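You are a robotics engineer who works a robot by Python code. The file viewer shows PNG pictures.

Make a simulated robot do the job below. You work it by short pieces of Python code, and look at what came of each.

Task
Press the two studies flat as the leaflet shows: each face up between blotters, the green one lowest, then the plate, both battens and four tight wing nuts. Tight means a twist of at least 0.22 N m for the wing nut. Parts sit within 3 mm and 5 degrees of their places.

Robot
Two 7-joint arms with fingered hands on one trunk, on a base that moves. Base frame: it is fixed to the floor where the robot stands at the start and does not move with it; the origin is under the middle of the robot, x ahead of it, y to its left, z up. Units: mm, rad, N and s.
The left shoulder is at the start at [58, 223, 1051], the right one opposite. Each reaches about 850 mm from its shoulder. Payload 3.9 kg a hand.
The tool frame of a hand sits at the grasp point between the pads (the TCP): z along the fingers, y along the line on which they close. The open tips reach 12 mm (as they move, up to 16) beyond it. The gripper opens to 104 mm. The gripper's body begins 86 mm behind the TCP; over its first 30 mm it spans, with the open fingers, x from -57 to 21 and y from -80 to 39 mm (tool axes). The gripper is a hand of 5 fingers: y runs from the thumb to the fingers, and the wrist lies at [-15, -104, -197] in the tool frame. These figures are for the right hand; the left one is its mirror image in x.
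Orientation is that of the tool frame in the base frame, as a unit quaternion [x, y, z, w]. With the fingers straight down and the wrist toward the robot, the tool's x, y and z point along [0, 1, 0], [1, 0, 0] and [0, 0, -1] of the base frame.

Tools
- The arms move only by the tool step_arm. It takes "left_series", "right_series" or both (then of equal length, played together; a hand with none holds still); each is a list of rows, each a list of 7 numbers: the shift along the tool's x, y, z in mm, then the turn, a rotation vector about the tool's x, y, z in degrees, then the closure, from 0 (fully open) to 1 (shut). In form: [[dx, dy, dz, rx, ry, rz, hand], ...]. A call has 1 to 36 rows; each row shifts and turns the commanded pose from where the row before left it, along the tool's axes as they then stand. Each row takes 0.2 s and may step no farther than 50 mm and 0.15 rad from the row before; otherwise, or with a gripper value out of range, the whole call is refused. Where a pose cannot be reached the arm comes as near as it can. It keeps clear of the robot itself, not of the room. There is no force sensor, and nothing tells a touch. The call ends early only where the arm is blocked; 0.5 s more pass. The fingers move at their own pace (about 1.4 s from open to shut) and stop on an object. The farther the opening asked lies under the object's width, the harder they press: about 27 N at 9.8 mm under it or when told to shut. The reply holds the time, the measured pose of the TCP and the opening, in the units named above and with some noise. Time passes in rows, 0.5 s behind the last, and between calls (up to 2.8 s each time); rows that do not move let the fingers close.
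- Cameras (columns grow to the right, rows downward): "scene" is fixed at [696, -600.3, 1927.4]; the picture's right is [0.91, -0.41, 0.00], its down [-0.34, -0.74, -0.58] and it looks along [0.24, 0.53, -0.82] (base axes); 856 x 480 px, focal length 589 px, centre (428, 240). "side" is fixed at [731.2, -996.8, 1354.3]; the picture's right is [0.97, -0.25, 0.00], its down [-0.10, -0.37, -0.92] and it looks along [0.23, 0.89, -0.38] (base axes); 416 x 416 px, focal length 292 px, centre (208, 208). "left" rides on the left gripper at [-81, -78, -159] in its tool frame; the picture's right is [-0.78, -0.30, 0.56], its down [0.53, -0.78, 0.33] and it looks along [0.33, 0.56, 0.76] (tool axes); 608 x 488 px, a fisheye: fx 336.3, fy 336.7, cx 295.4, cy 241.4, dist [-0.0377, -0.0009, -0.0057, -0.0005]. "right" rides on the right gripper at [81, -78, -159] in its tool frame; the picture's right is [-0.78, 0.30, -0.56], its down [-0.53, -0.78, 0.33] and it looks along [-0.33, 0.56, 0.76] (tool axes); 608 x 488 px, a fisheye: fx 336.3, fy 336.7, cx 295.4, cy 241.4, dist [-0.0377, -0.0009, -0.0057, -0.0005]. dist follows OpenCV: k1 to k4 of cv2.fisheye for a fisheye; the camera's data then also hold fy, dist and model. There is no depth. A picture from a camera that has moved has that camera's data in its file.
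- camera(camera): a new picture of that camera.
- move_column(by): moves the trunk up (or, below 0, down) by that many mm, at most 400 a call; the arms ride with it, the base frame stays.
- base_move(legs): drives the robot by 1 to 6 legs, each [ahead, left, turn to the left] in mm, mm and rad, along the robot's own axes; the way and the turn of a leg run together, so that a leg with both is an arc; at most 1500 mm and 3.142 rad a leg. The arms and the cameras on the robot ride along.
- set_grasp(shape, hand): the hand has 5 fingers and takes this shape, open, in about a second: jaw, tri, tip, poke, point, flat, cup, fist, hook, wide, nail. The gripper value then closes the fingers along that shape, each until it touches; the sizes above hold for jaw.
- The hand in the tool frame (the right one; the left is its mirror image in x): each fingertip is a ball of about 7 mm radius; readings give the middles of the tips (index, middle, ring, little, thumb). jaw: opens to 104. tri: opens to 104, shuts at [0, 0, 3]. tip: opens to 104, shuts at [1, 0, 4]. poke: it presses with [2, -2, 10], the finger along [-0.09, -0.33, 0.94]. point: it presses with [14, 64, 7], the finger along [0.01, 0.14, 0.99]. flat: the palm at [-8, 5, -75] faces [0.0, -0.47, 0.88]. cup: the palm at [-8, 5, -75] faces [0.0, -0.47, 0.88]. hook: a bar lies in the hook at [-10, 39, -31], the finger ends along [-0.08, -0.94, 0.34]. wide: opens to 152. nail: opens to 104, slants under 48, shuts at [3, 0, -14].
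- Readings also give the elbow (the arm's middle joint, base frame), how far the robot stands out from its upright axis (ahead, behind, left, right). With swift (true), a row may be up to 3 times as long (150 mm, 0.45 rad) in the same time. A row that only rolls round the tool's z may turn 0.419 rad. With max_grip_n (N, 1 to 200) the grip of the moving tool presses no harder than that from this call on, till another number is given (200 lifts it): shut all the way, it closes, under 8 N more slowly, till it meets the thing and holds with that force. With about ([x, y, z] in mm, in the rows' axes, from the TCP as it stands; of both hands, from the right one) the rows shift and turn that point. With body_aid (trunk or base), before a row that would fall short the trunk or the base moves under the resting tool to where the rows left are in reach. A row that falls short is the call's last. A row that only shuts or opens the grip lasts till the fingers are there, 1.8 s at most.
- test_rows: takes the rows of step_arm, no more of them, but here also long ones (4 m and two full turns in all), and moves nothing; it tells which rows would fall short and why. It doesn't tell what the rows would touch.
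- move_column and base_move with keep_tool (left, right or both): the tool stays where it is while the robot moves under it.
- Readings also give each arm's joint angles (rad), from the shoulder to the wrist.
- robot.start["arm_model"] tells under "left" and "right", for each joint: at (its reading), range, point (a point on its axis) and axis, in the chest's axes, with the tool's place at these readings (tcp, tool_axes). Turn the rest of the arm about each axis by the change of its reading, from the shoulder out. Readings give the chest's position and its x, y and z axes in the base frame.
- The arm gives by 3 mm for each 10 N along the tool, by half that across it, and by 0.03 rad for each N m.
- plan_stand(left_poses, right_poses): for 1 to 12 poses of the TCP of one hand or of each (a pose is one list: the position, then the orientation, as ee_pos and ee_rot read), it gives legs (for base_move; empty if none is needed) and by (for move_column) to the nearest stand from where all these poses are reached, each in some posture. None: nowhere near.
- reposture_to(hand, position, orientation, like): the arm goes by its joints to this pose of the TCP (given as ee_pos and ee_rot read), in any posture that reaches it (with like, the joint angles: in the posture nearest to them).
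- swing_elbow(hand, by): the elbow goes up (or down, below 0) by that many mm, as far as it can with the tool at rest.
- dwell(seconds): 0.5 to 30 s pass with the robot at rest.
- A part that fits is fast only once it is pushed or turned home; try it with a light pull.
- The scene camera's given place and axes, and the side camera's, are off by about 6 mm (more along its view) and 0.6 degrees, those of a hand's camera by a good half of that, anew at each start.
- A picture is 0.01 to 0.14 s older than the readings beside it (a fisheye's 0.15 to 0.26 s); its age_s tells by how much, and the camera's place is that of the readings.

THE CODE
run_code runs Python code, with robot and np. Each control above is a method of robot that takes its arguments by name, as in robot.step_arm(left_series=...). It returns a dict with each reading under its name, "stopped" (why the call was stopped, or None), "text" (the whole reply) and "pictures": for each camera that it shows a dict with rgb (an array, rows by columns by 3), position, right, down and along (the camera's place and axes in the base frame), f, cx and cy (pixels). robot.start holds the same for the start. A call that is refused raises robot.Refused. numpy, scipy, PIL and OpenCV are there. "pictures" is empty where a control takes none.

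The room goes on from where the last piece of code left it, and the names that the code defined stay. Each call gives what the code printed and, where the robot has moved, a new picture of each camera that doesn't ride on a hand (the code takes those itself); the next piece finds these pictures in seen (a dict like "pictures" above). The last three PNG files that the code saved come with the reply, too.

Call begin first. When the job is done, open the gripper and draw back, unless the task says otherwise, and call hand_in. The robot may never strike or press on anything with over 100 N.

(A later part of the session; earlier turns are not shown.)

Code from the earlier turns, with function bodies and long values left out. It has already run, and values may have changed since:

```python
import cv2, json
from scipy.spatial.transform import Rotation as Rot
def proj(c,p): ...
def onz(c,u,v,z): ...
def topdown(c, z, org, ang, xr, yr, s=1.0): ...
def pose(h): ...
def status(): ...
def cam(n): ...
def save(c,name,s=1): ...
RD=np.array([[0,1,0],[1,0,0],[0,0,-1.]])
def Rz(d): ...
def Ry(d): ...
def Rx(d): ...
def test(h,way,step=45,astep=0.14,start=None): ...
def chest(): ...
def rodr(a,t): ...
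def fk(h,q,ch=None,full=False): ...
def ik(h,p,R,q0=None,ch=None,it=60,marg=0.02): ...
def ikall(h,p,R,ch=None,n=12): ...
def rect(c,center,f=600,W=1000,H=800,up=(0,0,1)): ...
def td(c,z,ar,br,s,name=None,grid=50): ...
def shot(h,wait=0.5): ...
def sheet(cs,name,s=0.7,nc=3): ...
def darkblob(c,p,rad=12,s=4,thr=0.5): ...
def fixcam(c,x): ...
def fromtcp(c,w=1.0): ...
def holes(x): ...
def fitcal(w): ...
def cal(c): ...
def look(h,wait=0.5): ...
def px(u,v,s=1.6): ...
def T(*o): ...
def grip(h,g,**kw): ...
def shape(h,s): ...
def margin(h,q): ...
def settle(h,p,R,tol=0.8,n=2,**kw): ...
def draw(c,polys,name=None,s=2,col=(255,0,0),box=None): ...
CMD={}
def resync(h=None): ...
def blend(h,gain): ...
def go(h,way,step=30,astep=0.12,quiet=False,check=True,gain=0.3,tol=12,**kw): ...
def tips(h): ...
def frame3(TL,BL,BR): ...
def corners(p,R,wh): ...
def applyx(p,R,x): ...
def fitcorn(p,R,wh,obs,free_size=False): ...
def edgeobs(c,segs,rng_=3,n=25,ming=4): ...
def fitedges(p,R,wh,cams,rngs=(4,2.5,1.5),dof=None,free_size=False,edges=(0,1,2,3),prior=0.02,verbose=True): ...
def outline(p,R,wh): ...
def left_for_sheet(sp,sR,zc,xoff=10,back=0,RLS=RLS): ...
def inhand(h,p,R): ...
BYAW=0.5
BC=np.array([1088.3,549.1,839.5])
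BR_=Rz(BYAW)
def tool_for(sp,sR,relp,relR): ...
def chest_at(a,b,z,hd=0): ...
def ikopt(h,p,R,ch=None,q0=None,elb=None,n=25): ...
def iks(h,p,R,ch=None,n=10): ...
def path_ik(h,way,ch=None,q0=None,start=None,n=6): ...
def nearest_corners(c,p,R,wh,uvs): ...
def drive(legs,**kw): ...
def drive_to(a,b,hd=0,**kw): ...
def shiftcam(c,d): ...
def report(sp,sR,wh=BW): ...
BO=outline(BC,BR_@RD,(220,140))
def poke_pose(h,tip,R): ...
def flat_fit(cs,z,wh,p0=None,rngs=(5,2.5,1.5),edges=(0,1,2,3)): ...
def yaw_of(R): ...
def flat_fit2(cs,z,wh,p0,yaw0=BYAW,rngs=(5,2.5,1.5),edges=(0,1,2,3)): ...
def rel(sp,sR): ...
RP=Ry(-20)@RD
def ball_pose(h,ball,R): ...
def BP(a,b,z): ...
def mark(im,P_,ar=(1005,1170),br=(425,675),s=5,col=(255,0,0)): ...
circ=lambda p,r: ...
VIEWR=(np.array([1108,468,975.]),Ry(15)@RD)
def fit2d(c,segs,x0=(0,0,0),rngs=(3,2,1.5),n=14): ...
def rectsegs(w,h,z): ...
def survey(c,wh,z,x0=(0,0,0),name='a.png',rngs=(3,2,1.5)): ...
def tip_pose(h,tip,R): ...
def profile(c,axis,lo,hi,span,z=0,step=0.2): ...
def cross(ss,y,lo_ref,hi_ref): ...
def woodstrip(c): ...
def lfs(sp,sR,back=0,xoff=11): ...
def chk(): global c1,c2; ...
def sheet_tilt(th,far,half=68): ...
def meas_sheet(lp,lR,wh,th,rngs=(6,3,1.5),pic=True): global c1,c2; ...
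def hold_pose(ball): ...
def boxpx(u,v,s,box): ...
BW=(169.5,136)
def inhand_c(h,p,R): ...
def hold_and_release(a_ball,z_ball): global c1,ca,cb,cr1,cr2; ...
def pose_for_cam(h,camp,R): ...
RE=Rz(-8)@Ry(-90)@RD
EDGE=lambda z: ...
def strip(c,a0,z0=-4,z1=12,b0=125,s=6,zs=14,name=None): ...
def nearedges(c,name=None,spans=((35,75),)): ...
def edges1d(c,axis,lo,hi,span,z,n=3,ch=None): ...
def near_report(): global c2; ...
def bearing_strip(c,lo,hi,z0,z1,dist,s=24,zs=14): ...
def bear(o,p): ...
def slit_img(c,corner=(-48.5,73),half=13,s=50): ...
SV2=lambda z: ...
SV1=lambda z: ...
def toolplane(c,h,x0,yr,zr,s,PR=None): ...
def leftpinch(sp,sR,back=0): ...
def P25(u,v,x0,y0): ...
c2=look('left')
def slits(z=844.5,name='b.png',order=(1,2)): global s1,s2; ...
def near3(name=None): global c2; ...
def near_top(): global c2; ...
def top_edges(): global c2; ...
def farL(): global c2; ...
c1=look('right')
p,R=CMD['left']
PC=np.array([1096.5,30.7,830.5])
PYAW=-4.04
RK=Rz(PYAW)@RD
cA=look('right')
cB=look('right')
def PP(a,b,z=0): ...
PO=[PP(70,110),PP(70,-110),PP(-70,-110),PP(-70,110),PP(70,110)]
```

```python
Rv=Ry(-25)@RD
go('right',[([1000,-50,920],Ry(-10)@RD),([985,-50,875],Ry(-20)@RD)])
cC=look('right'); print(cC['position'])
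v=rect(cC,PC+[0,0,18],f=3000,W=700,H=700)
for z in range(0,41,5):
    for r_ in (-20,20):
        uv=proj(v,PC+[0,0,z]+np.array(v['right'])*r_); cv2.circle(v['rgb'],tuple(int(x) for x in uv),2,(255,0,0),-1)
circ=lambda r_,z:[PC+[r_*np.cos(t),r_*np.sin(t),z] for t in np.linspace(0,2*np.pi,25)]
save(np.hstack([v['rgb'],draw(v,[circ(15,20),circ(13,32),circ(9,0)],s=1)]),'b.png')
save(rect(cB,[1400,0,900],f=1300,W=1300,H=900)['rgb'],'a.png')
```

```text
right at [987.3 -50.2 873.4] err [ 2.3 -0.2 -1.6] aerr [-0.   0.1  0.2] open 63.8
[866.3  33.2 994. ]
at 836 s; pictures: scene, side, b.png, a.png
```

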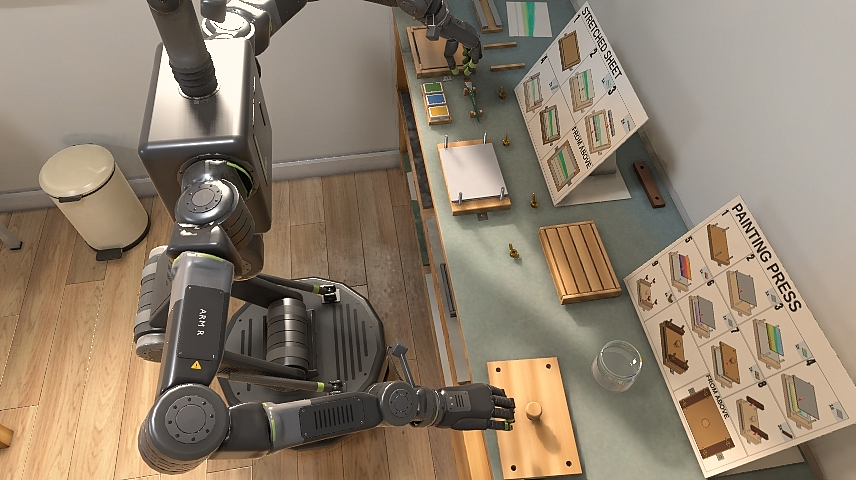

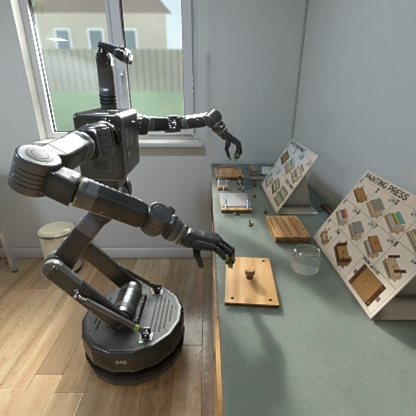

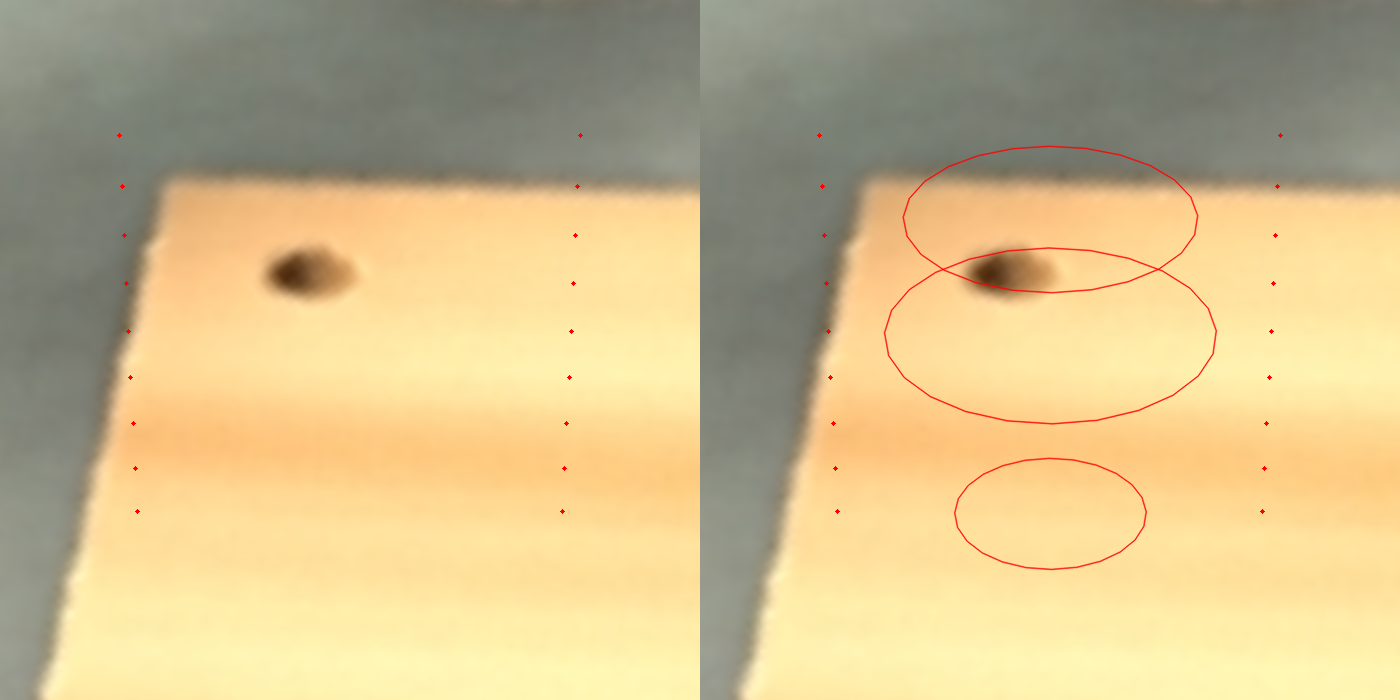

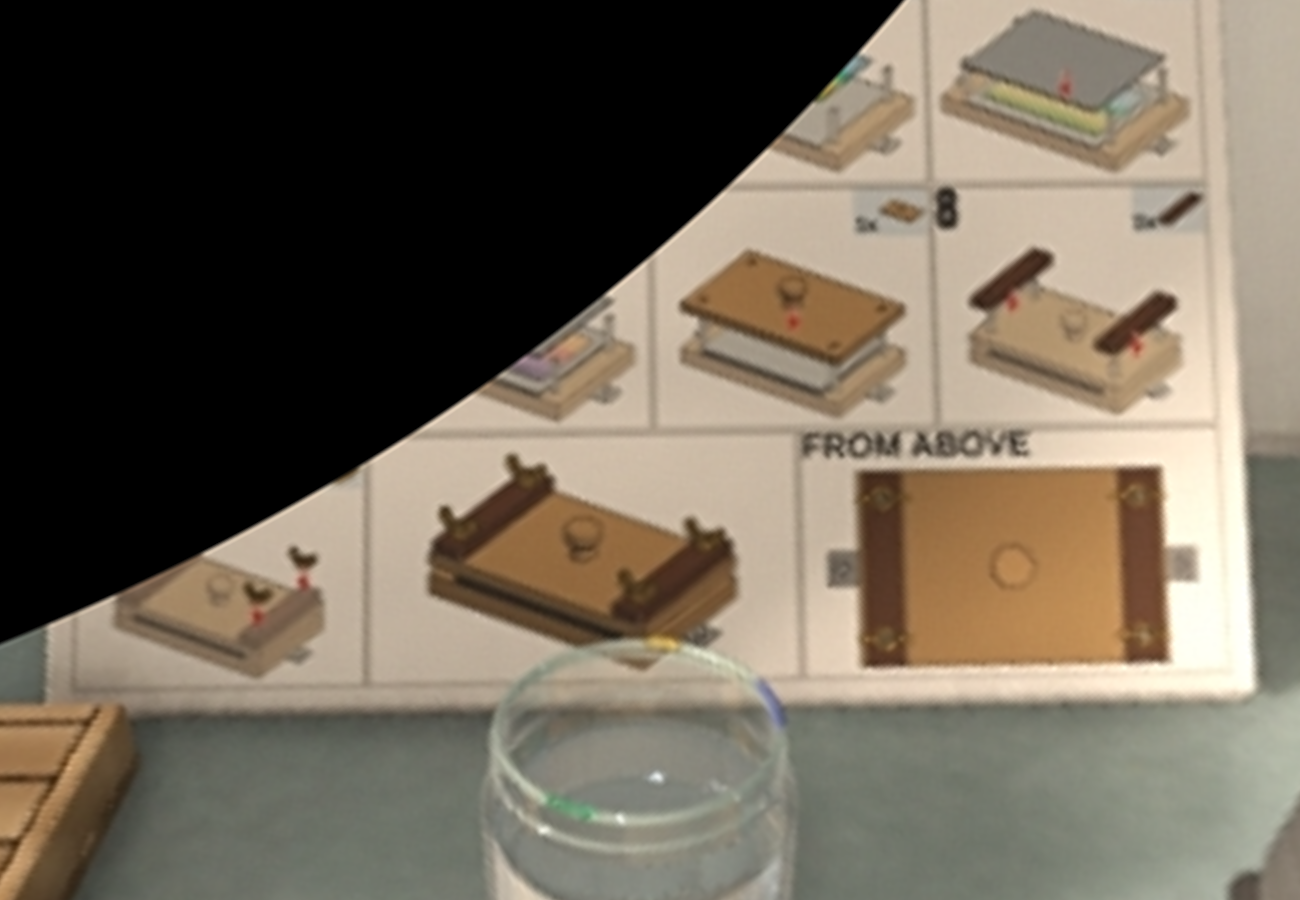

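```python
pm,Rm=pose('right'); print('tips',np.round(pm+tips('right')@Rm.T,0).tolist())
save(draw(cC,[PO],s=1.5),'b.png')
go('right',[([985,-50,960],Ry(-10)@RD),([1050,-130,980],RD)])
cA=look('right')
save(np.hstack([draw(cA,[PO],s=1.5)]),'a.png')
save(td(cA,830.5,(960,1340),(-230,170),2.5,grid=50),'c.png')
```

```text
tips [[1025.0, -44.0, 883.0], [1025.0, -61.0, 883.0], [1023.0, -77.0, 887.0], [1022.0, -92.0, 900.0], [951.0, -51.0, 858.0]]
Traceback (most recent call last):
  File "code143", line 3, in <module>
    go('right',[([985,-50,960],Ry(-10)@RD),([1050,-130,980],RD)])
    ~~^^^^^^^^^^^^^^^^^^^^^^^^^^^^^^^^^^^^^^^^^^^^^^^^^^^^^^^^^^^
  File "code31", line 20, in go
    raise RuntimeError('not moved: '+t.split('\n')[0])
RuntimeError: not moved: right hand would fall short: row 6, 7 (row 6: joint 7 at its end (1 is at the shoulder); short by 25.0 mm and 0.035 rad; another posture of the arm reaches the last pose; with body_aid the robot looks for a place from which the rows are in reach)
at 836 s; pictures: scene, side, b.png
```

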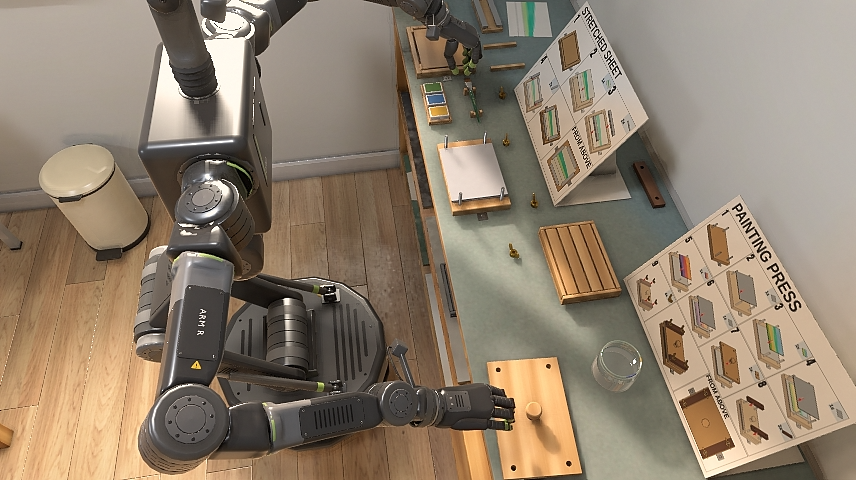

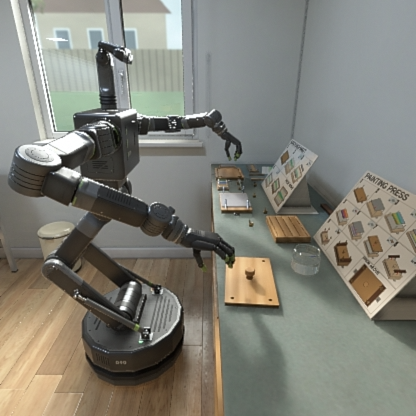

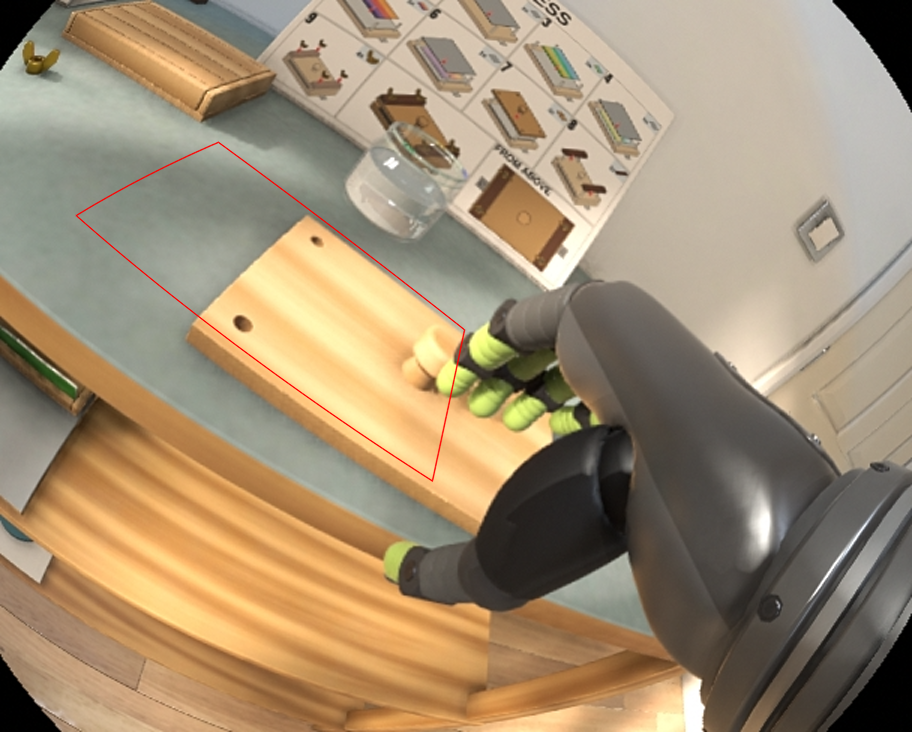

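```python
go('right',[([985,-50,950],Ry(-15)@RD),([1060,-50,1000],Rz(-10)@Ry(-5)@RD)])
cA=look('right'); status()
save(td(cA,830.5,(960,1340),(-230,170),2.5,grid=50),'c.png')
for pp in ([1080,-40,855],[1088,549,900]):
    print([(np.round(q,2).tolist(),round(margin('right',q),2)) for q in iks('right',pp,RD)])
```

```text
right at [1059.3  -50.9 1001.6] err [-0.7 -0.9  1.6] aerr [-0.2 -0.3  0.1] open 63.8
t 838.5 robotT [570.  438.2] hd -0.001 chest [ 548.1  438.5 1185.3] pitch 1.8 travel [-299.0, 92.0]
left [1088.   739.  1000.5] y [1.0, -0.0, -0.0] z [-0.0, 0.003, -1.0] open 12.6 jaw q [1.36, 1.09, -1.22, 1.88, 1.05, -1.26, 0.79] elb [ 753.3  943.2 1152.1]
right [1059.4  -50.9 1001.2] y [0.981, -0.171, 0.094] z [0.091, -0.021, -0.996] open 63.8 jaw q [1.59, 1.47, -1.55, 1.75, -1.95, 0.93, -2.56] elb [ 637.6 -107.6 1186.3]
[([1.29, 1.28, -1.59, 1.48, -1.84, 0.62, -2.81], 0.2), ([0.43, 0.56, 0.26, 1.48, -2.54, 1.4, 2.86], 0.14), ([1.66, -0.02, 2.08, 1.48, 2.19, 1.09, 1.37], 0.38), ([-0.98, 2.31, 0.03, 1.48, 0.79, 0.05, 1.52], 0.17), ([1.03, 1.27, -1.26, 1.48, 1.25, -0.7, 0.3], 1.03)]
[([1.59, -0.05, -1.84, 1.35, -2.19, 1.25, -1.55], 0.35), ([0.7, -0.38, -0.61, 1.36, 2.84, 1.6, -2.5], 0.02), ([1.42, -0.02, -1.61, 1.35, 0.75, -1.4, 1.46], 0.38)]
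at 838 s; pictures: scene, side, c.png
```

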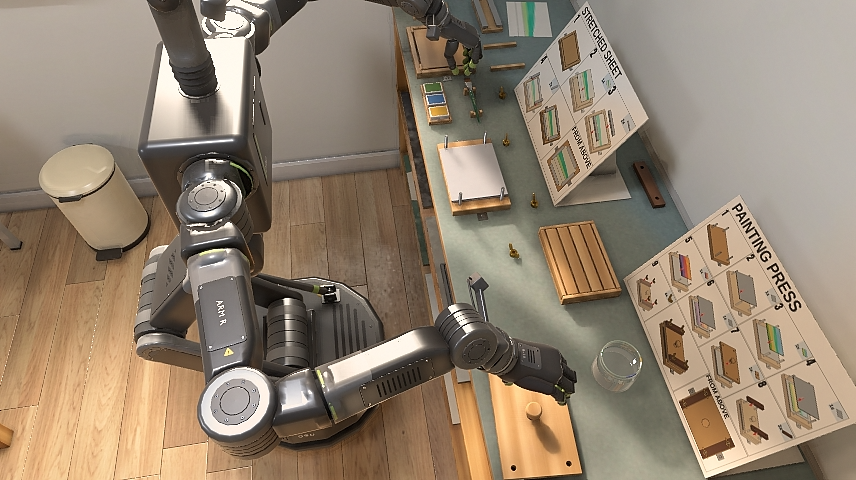

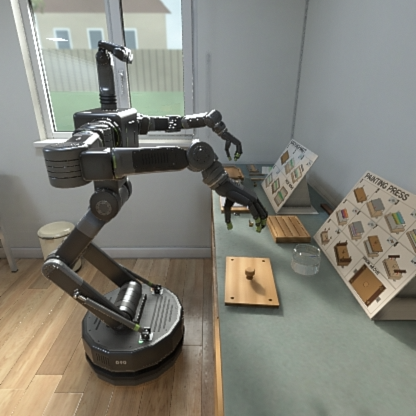

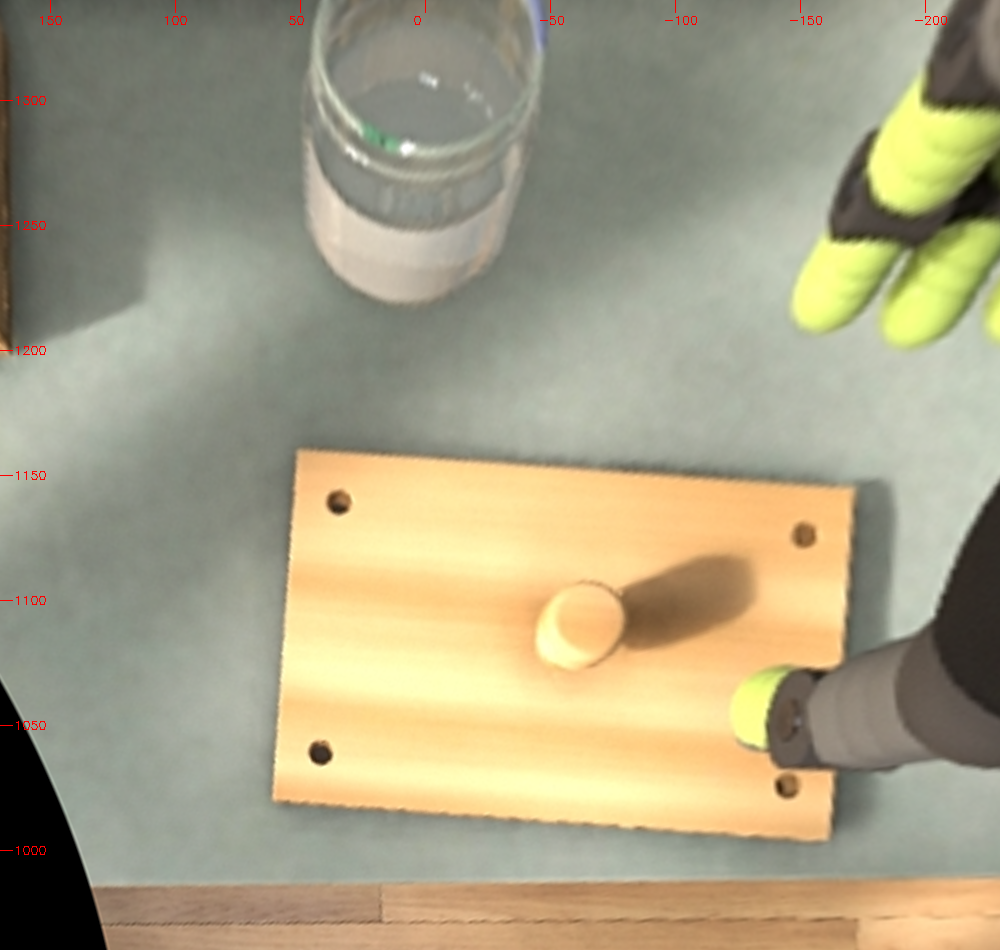

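```python
PW=(220,140)
def plateR(yaw): return Rz(yaw)@np.array([[0,1,0],[-1,0,0],[0,0,1]]).T   # sheet-like frame x=left, y=toward robot
pp,pR,_=fitedges(np.array([1082.5,-55,830.5]),plateR(-4),PW,[cA,cC],dof=[1,1,1,0,0,1],free_size=True)
print(pp,np.degrees(np.arctan2(-pR[1,1],-pR[0,1])))
PC=pp.copy(); PYAW=np.degrees(np.arctan2(-pR[1,1],-pR[0,1]))
for a in (50,-50):
    for b in (93,-93): print(a,b,darkblob(cA,PP(a,b),thr=0.7),PP(a,b))
v=rect(cC,PC+[0,0,18],f=3000,W=700,H=700)
for z in range(0,41,5):
    for r_ in (-20,20):
        uv=proj(v,PC+[0,0,z]+np.array(v['right'])*r_); cv2.circle(v['rgb'],tuple(int(x) for x in uv),2,(255,0,0),-1)
circ=lambda r_,z:[PC+[r_*np.cos(t),r_*np.sin(t),z] for t in np.linspace(0,2*np.pi,25)]
save(np.hstack([v['rgb'],draw(v,[circ(15,20),circ(13,32),circ(9,0)],s=1)]),'b.png')
```

```text
inliers per edge [[25, 20, 25, 25], [6, 2, 20, 25]] med 0.25 size [222.2 140. ]
[1081.9  -54.8  831.7] -4.158346840206004
50 93 (array([1138.5,   34.9,  831.7]), np.float64(9.718974160117924)) [1138.5   34.3  831.7]
50 -93 (array([1125.5, -150.7,  831.7]), np.float64(10.475558852006982)) [1125.1 -151.2  831.7]
-50 93 (array([1038.7,   42. ,  831.7]), np.float64(9.574614729634384)) [1038.8   41.6  831.7]
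-50 -93 (array([1025.6, -143.9,  831.7]), np.float64(10.068847935565287)) [1025.3 -143.9  831.7]
at 838 s; pictures: b.png
```

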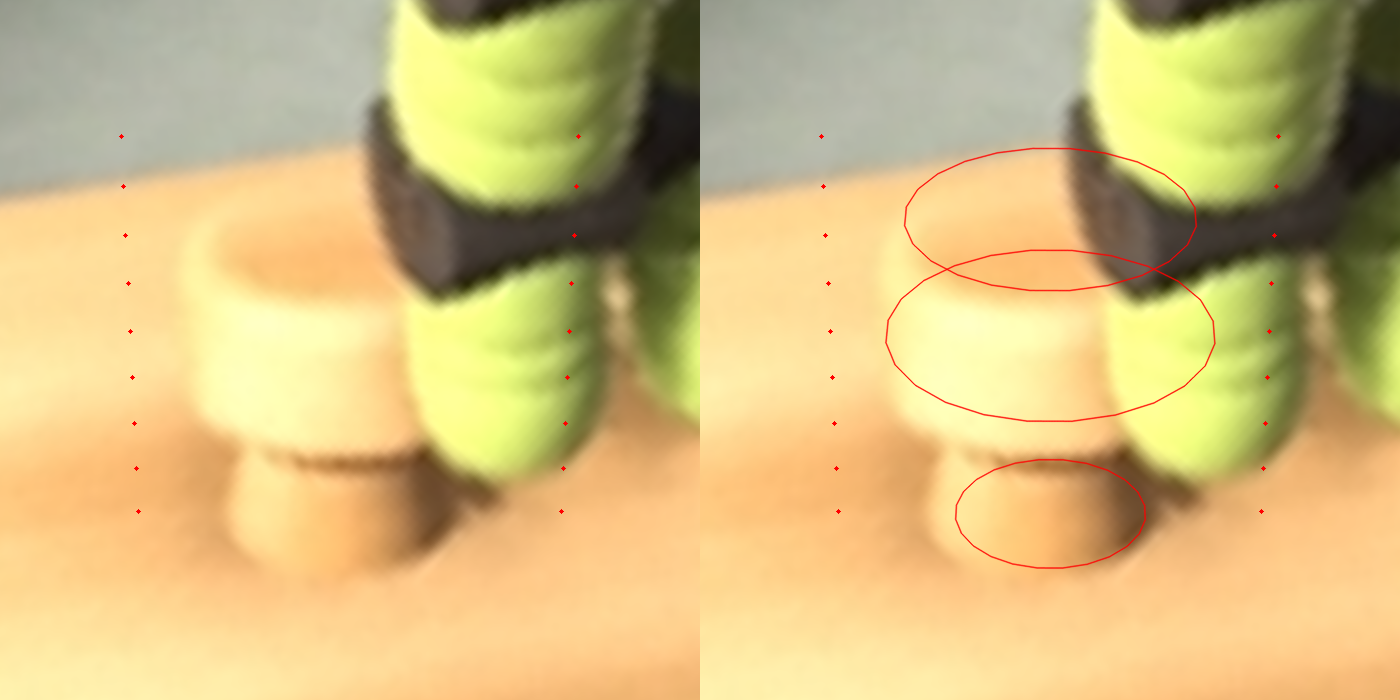

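```python
RK=Rz(PYAW)@RD
shape('right','tri')
go('right',[(PC+[0,0,110],RK,0.45)])
print(tips('right'))
cA=look('right')
pp,pR,_=fitedges(PC,plateR(PYAW),(222,140),[cA],dof=[1,1,0,0,0,1]); print(pp-PC)
g0=PC+[0,0,26]-RK@np.array([-1.5,0,0])
go('right',[(g0+[0,0,25],RK)],step=20); go('right',[(g0,RK)],step=10)
cB=look('right')
save(np.hstack([draw(cA,[circ(15,22)],s=1.5),draw(cB,[circ(15,22)],s=1.5)]),'a.png')
```

```text
right at [1081.4  -55.8  943. ] err [-0.6 -1.   1.3] aerr [ 0.2  0.  -0.3] open 56.4
[[  8.3  35.8   4.5]
 [ -8.8  36.6   4.3]
 [-25.6  -6.7 -55.6]
 [-36.9  -8.3 -61.4]
 [ -0.4 -35.6   3.7]]
inliers per edge [[25, 9, 25, 25]] med 0.07 size [222. 140.]
[ 1.4 -1.5  0. ]
right at [1084.2  -53.9  880.4] err [ 2.1 -0.6 -2.3] aerr [-0.2 -0.3  0.2] open 56.4
right at [1081.1  -53.   858.1] err [-0.9  0.3  0.4] aerr [-0.3 -0.2  0.2] open 56.4
at 846 s; pictures: scene, side, a.png
```

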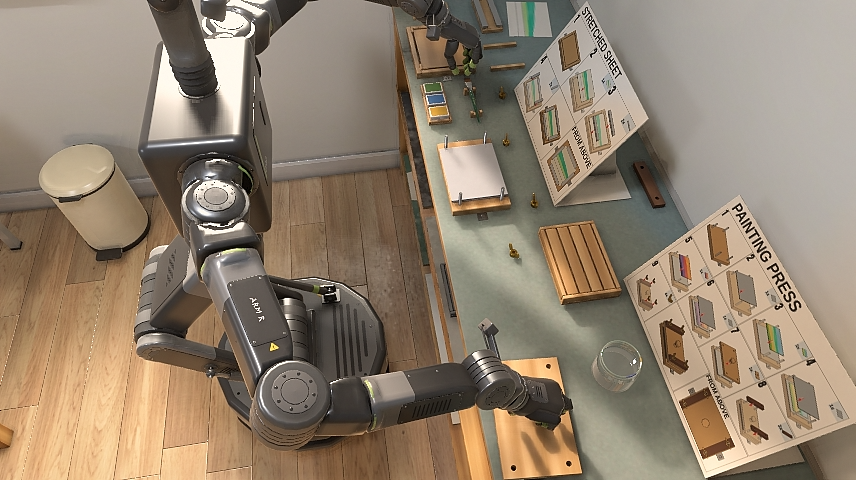

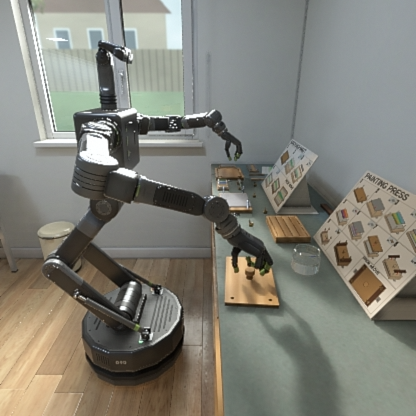

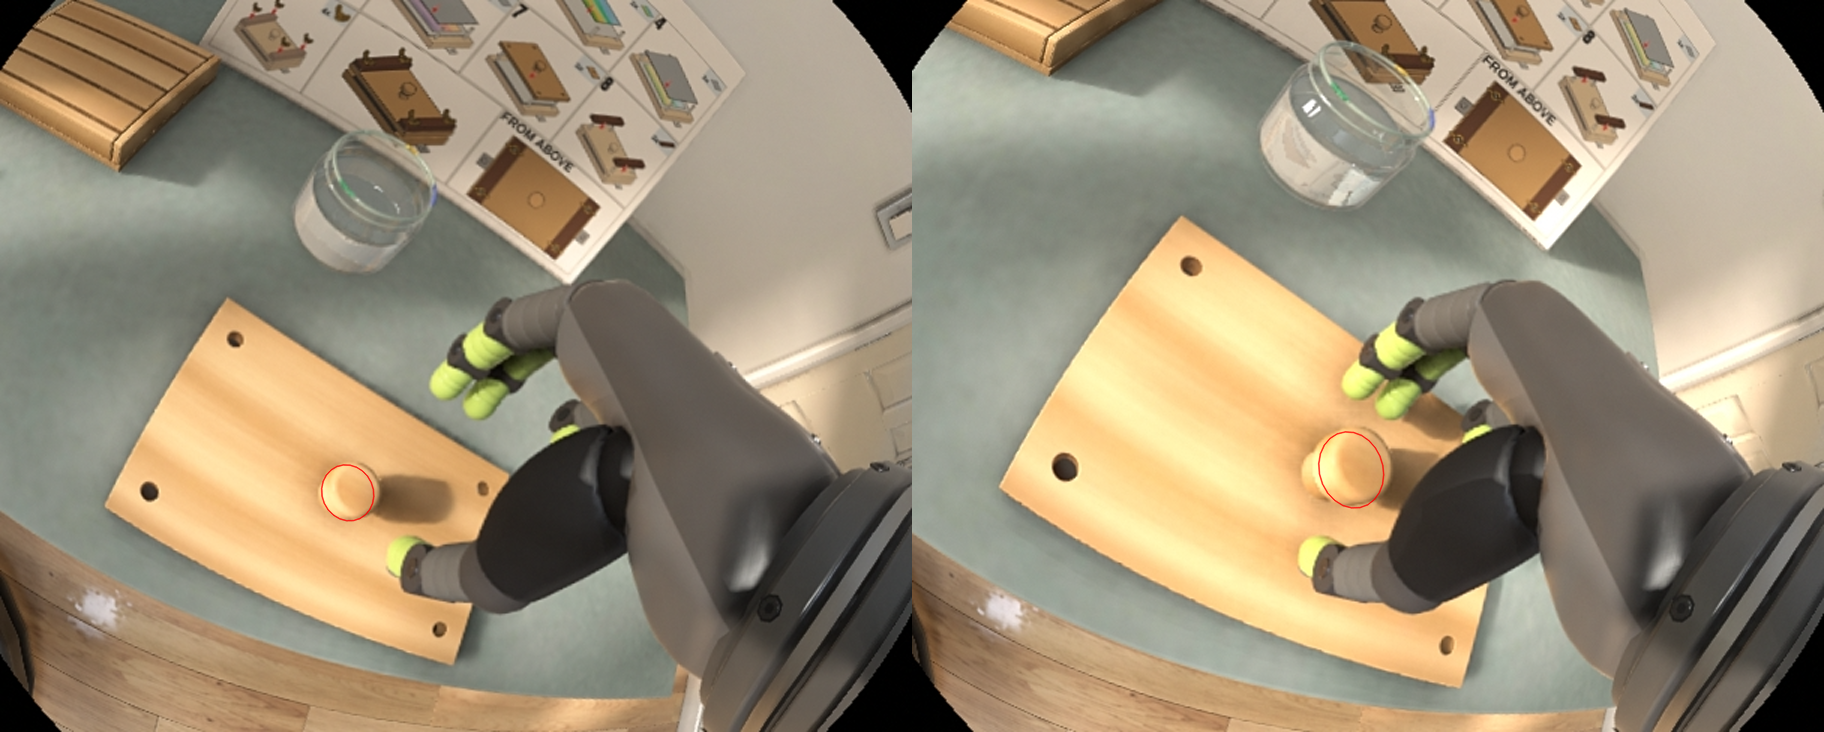

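```python
PW=(222,140)
pp,pR,_=fitedges(PC,plateR(PYAW),PW,[cB],dof=[1,1,1,0,0,1]); print(pp-PC, 'in tool',inhand('right',pp,pR)[0])
go('right',[(PC+[0.5,-0.3,26],RK,0.45,2)],gain=0)
r=grip('right',1.0,max_grip_n=20); print(r['right_opening'],tips('right'))
p,R=CMD['right']
go('right',[(p+[0,0,10],R)],step=5,gain=0); go('right',[(p+[0,0,60],R)],step=15)
cB=look('right')
pm,Rm=pose('right')
pp,pR,_=fitedges(pm-[0,0,26],plateR(PYAW),PW,[cB],rngs=(8,4,2,1.5))
kp,kR=inhand('right',pp,pR); print('plate in tool',kp,'tilt/yaw',np.degrees(Rot.from_matrix(pR@plateR(PYAW).T).as_rotvec()),tips('right'))
def plate_draw(pp,pR): return [outline(pp,pR,PW)]+[[pp+pR@np.array([x+4.8*np.cos(t),y+4.8*np.sin(t),0]) for t in np.linspace(0,2*np.pi,13)] for x in (93,-93) for y in (50,-50)]
save(draw(cB,plate_draw(pp,pR),s=2),'a.png')
```

```text
inliers per edge [[25, 12, 17, 25]] med 0.14 size [222. 140.]
[ 1.  -0.1  0.2] in tool [-1.6  1.8 26.5]
right at [1083.6  -54.9  858.5] err [1.2 0.3 0.8] aerr [ 0.1  0.2 -0.1] open 56.4
19.2 [[  9.   16.4   4.5]
 [ -8.6  16.6   3.7]
 [-25.1  -7.1 -60.2]
 [-36.2  -8.3 -66.2]
 [  0.1 -20.2   3.4]]
right at [1083.6  -56.3  866.5] err [ 1.1 -1.2 -1.2] aerr [ 0.1  0.2 -0. ] open 18.1
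right at [1083.3  -56.6  917.3] err [ 0.9 -1.5 -0.4] aerr [ 0.1  0.2 -0. ] open 18.0
inliers per edge [[25, 13, 17, 25]] med 0.06 size [222. 140.]
plate in tool [ 0.7 -0.5 27.4] tilt/yaw [0.3 0.5 2.7] [[ 10.3  15.4   3.9]
 [ -7.2  16.4   4.8]
 [-24.7  -6.  -65.5]
 [-37.   -5.1 -70.7]
 [  0.4 -18.5   2.9]]
at 851 s; pictures: scene, side, a.png
```

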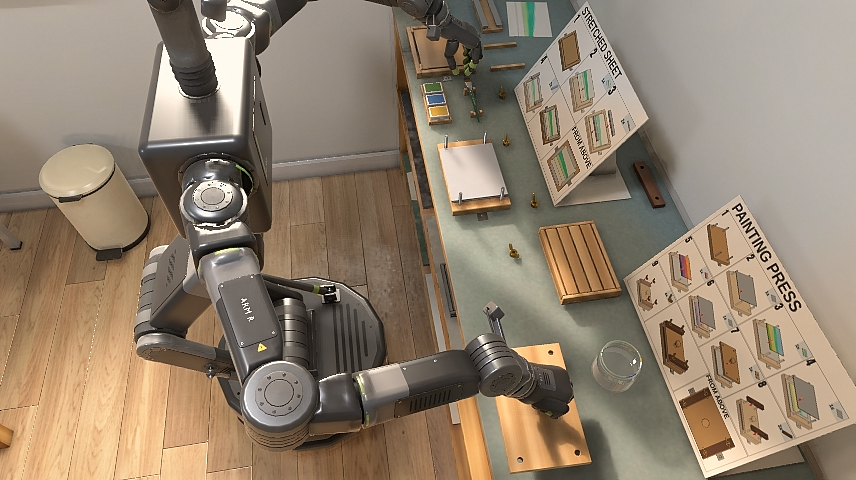

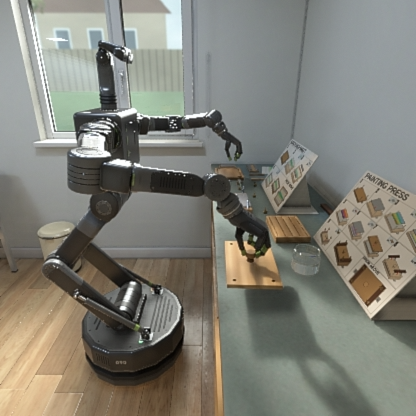

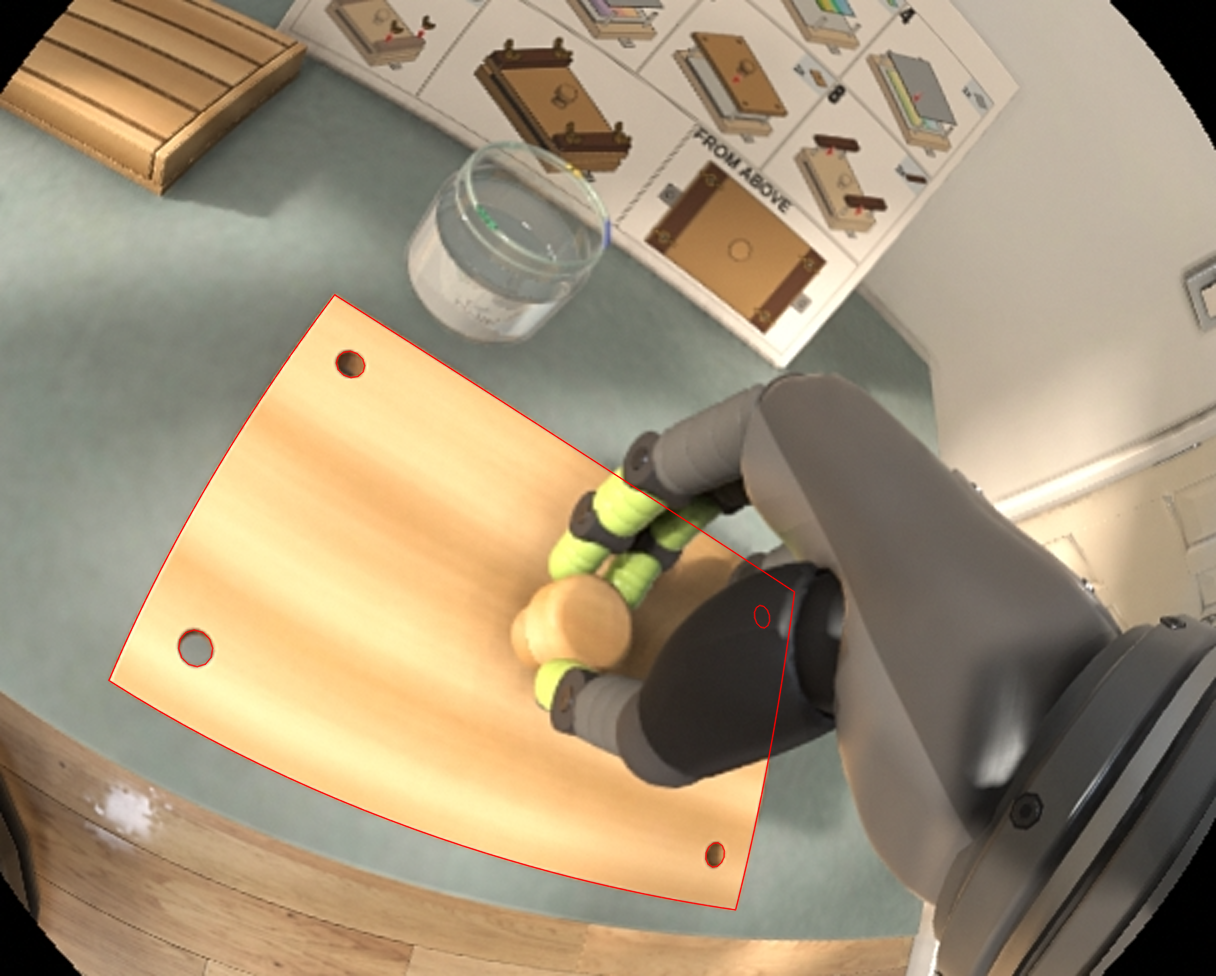

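```python
LV=pose_for_cam('left',BP(48,105,300),RD); print(LV)
go('left',[([1150,760,1010],RD),LV])
def plate_tool(a,b,ztop,yaw=0): return tool_for(BP(a,b,ztop),plateR(BYAW+yaw),kp,kR)
w=plate_tool(0,0,39.5+10+25)
go('right',[([1085,-55,985],RK),([1085,400,985],w[1]),(w[0]+[0,0,25],w[1]),w],step=25)
def meas_plate(rngs=(4,2,1.5),pic=True):
    global c1,c2,pp,pR
    c1=look('right'); c2=look('left',0)
    pm,Rm=pose('right'); pp,pR=pm+Rm@kp,Rm@kR
    pp,pR,_=fitedges(pp,pR,PW,[c1],rngs=rngs)
    x=(pp-BC)@BR_; rv=np.degrees(Rot.from_matrix(pR@plateR(BYAW).T).as_rotvec())
    print('plate rel',np.round(x,2).tolist(),'rot',np.round(rv,2).tolist())
    if pic:
        bo=[[BP(a+3.2*np.cos(t),b+3.2*np.sin(t),39.5) for t in np.linspace(0,2*np.pi,13)] for a in (50,-50) for b in (93,-93)]
        save(np.hstack([draw(c1,plate_draw(pp,pR)+[BO],s=2,box=(0,130,430,488)),draw(c2,plate_draw(pp,pR)+[BO],s=2,box=(178,130,608,488))]),'a.png')
    return x,rv
meas_plate();
```

```text
(array([1211.6,  733.6,  984. ]), array([[ 0.,  1.,  0.],
       [ 1.,  0.,  0.],
       [ 0.,  0., -1.]]))
left at [1212.3  732.7  986.3] err [ 0.7 -0.8  2.3] aerr [ 0.2  0.  -0. ] open 12.6
right at [1092.9  548.   939.5] err [ 4.2 -0.5 -1.9] aerr [ 0.  -0.2 -0.2] open 18.1
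inliers per edge [[25, 14, 17, 25]] med 0.06 size [222. 140.]
plate rel [4.36, -1.63, 72.1] rot [-1.23, -0.01, -0.58]
at 861 s; pictures: scene, side, a.png
```

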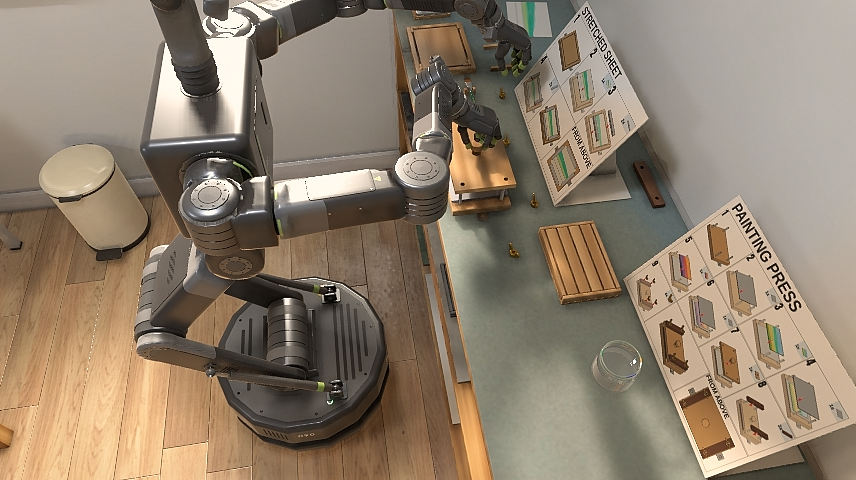

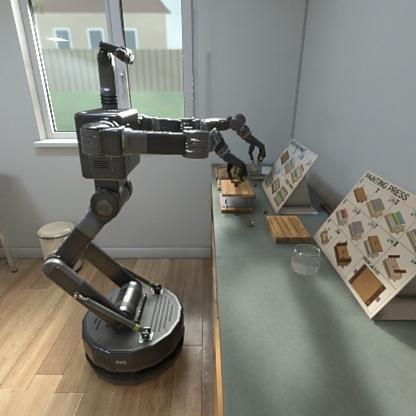

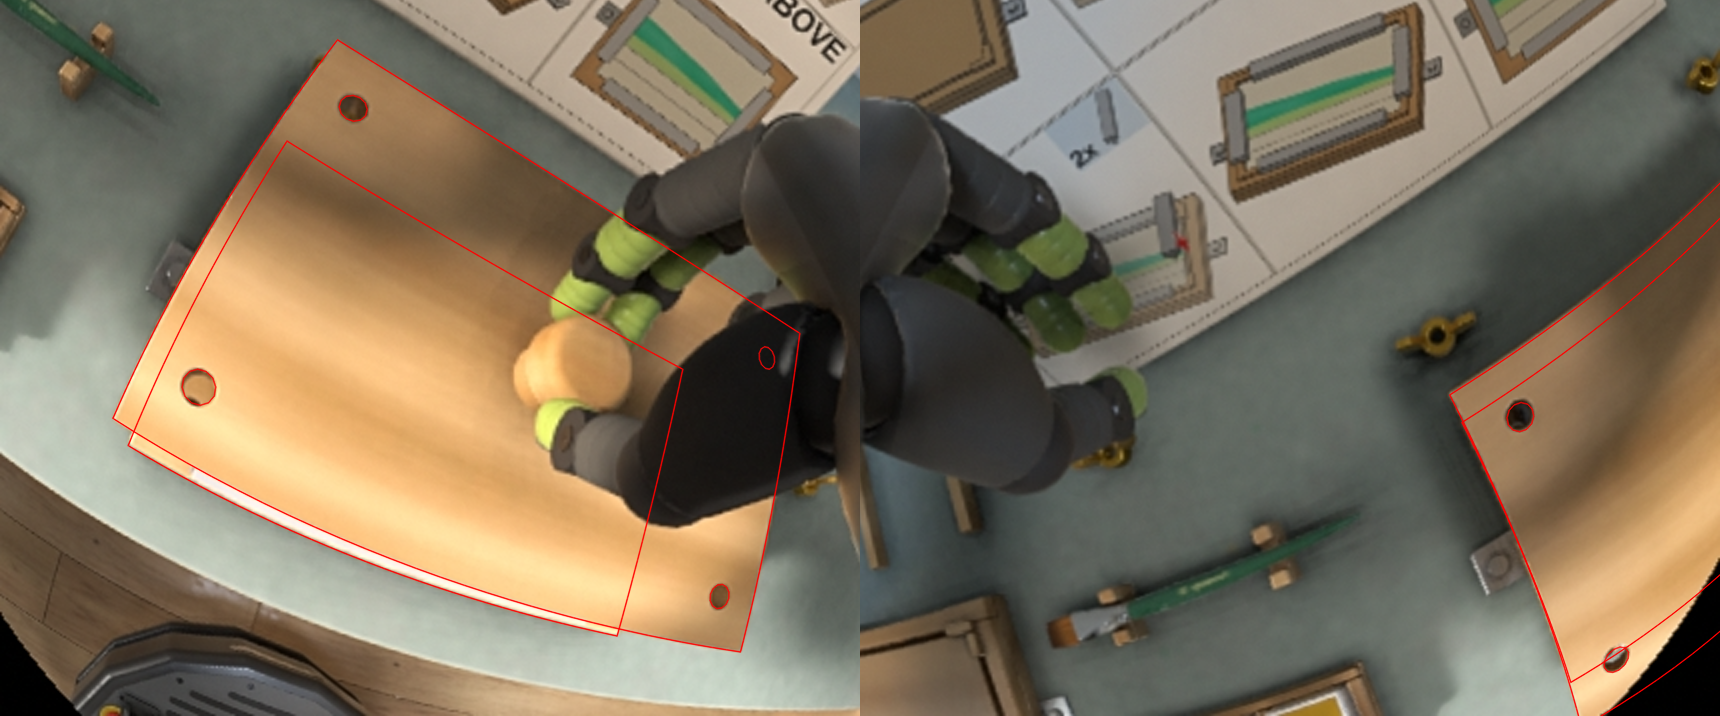

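```python
def servo(h,cur_p,cur_R,tgt_p,tgt_R,n=4,gain=1.0):
    """move hand so that object at cur goes to tgt (relative to commanded pose)"""
    pm,Rm=pose(h); dR=Rot.from_rotvec(gain*Rot.from_matrix(tgt_R@cur_R.T).as_rotvec()).as_matrix()
    newp=cur_p+gain*(tgt_p-cur_p)+dR@(pm-cur_p)
    p,R=CMD[h]; return go(h,[(p+(newp-pm),dR@R,None,n)],gain=0,quiet=True)
CMD['right']=pose('right')
kp,kR=inhand('right',pp,pR)
servo('right',pp,pR,BP(0,0,39.5+10+12),plateR(BYAW))
x,rv=meas_plate(pic=False); kp,kR=inhand('right',pp,pR)
servo('right',pp,pR,BP(0,0,39.5+10+4),plateR(BYAW))
x,rv=meas_plate(); kp,kR=inhand('right',pp,pR)
def holeview(c,a,b,z=39.5,half=9,s=30):
    P_=BP(a,b,z); im=topdown(c,P_[2],(0,0),0,(P_[0]-half,P_[0]+half),(P_[1]-half,P_[1]+half),s).copy()
    im=np.clip((im.astype(float)/255)**0.7*255,0,255).astype(np.uint8)
    def pt(Q): q=onz(c,*proj(c,Q),P_[2]); return (int((P_[1]+half-q[1])*s),int((P_[0]+half-q[0])*s))
    cv2.circle(im,pt(P_),int(3.1*s),(0,0,255),1)
    hc=pp+pR@np.array([b,-a,0])
    for dz,col in ((0,(255,0,0)),(10,(0,255,0))):
        cv2.polylines(im,[np.array([pt(hc+pR@np.array([4.8*np.cos(t),4.8*np.sin(t),-dz])) for t in np.linspace(0,2*np.pi,30)])],False,col,1)
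    return im
save(np.hstack([holeview(c1,-50,93),holeview(c2,50,93),holeview(c2,-50,93)]),'b.png')
```

```text
inliers per edge [[25, 12, 17, 25]] med 0.07 size [222. 140.]
plate rel [-1.97, 1.23, 64.05] rot [-0.35, -0.02, -1.06]
inliers per edge [[25, 13, 17, 25]] med 0.07 size [222. 140.]
plate rel [-1.09, 0.48, 52.54] rot [0.08, -0.05, -0.06]
at 865 s; pictures: scene, side, a.png, b.png
```

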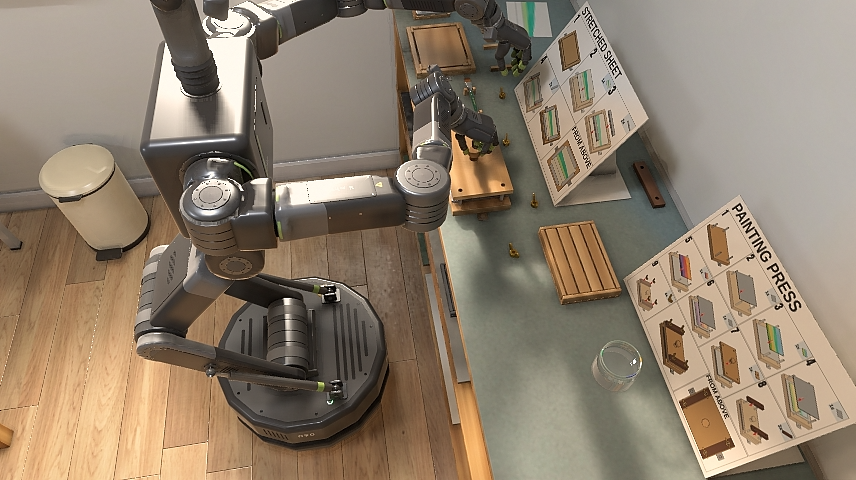

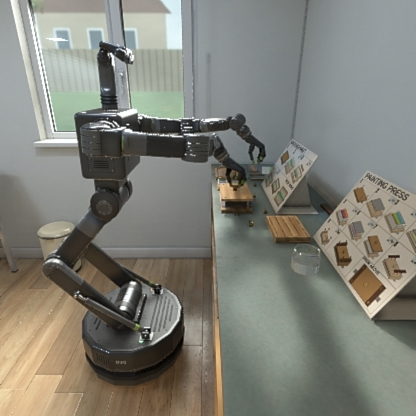

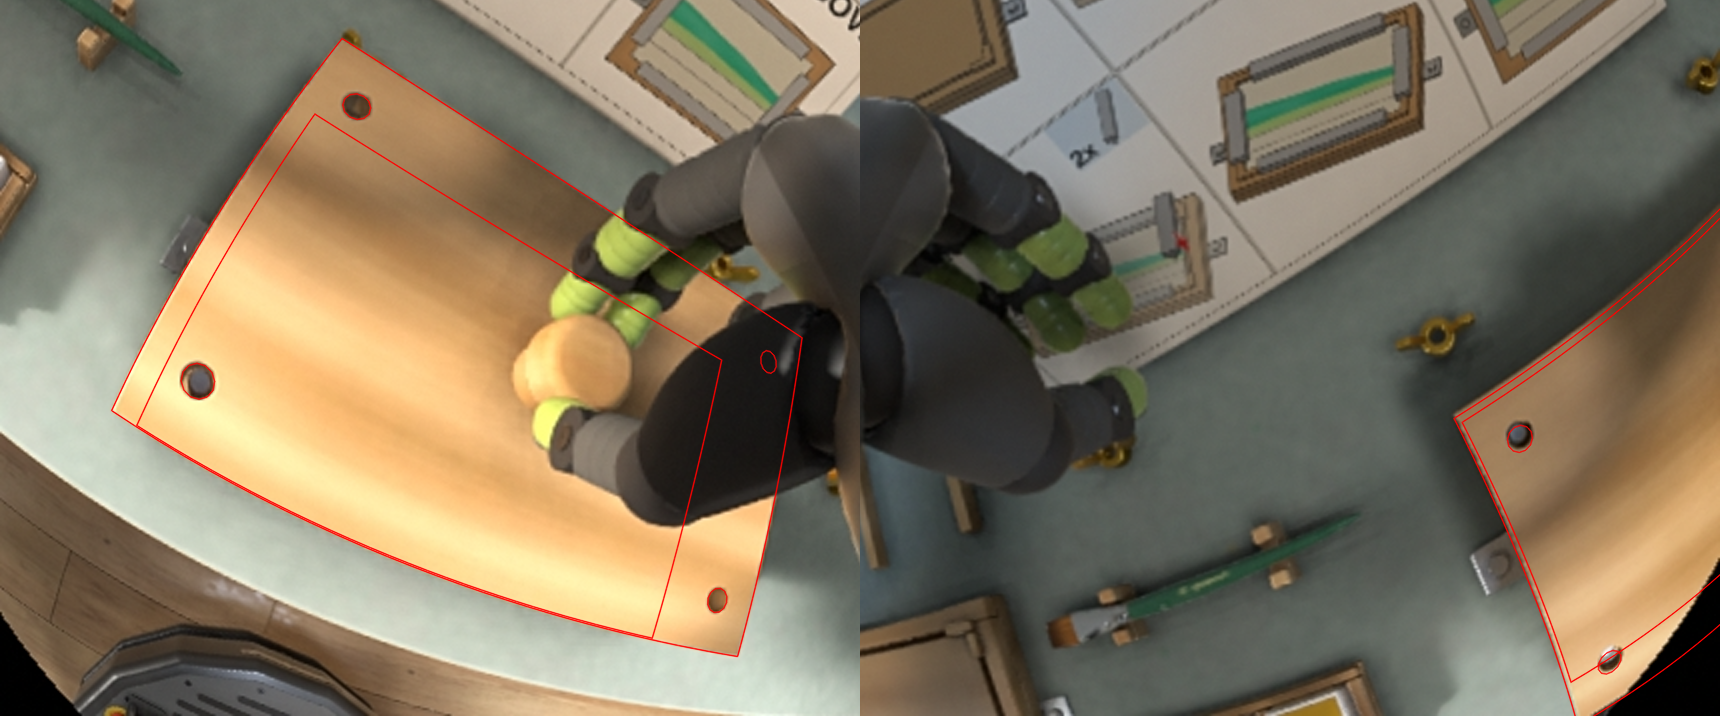

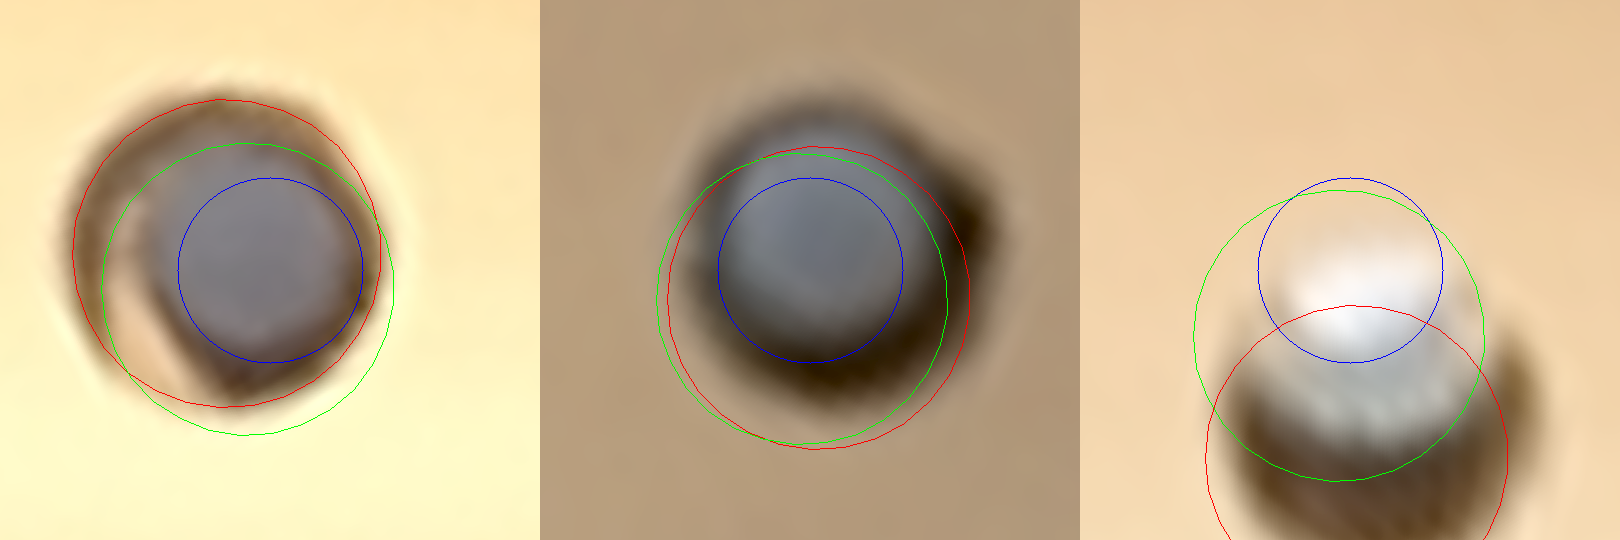

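```python
def nudge(h,d,n=3,rz=0,about=None):
    p,R=CMD[h]; dR=Rz(rz); c_=p if about is None else np.array(about,float)
    return go(h,[(c_+dR@(p-c_)+np.array(d,float),dR@R,None,n)],gain=0,quiet=True)
nudge('right',[1.25,0,-1])
x,rv=meas_plate(pic=False); kp,kR=inhand('right',pp,pR)
save(np.hstack([holeview(c1,-50,93),holeview(c2,50,93),holeview(c1,50,93)]),'b.png')
```

```text
inliers per edge [[24, 12, 17, 25]] med 0.11 size [222. 140.]
plate rel [0.19, 0.67, 52.56] rot [0.28, -0.15, 0.01]
at 866 s; pictures: scene, side, b.png
```

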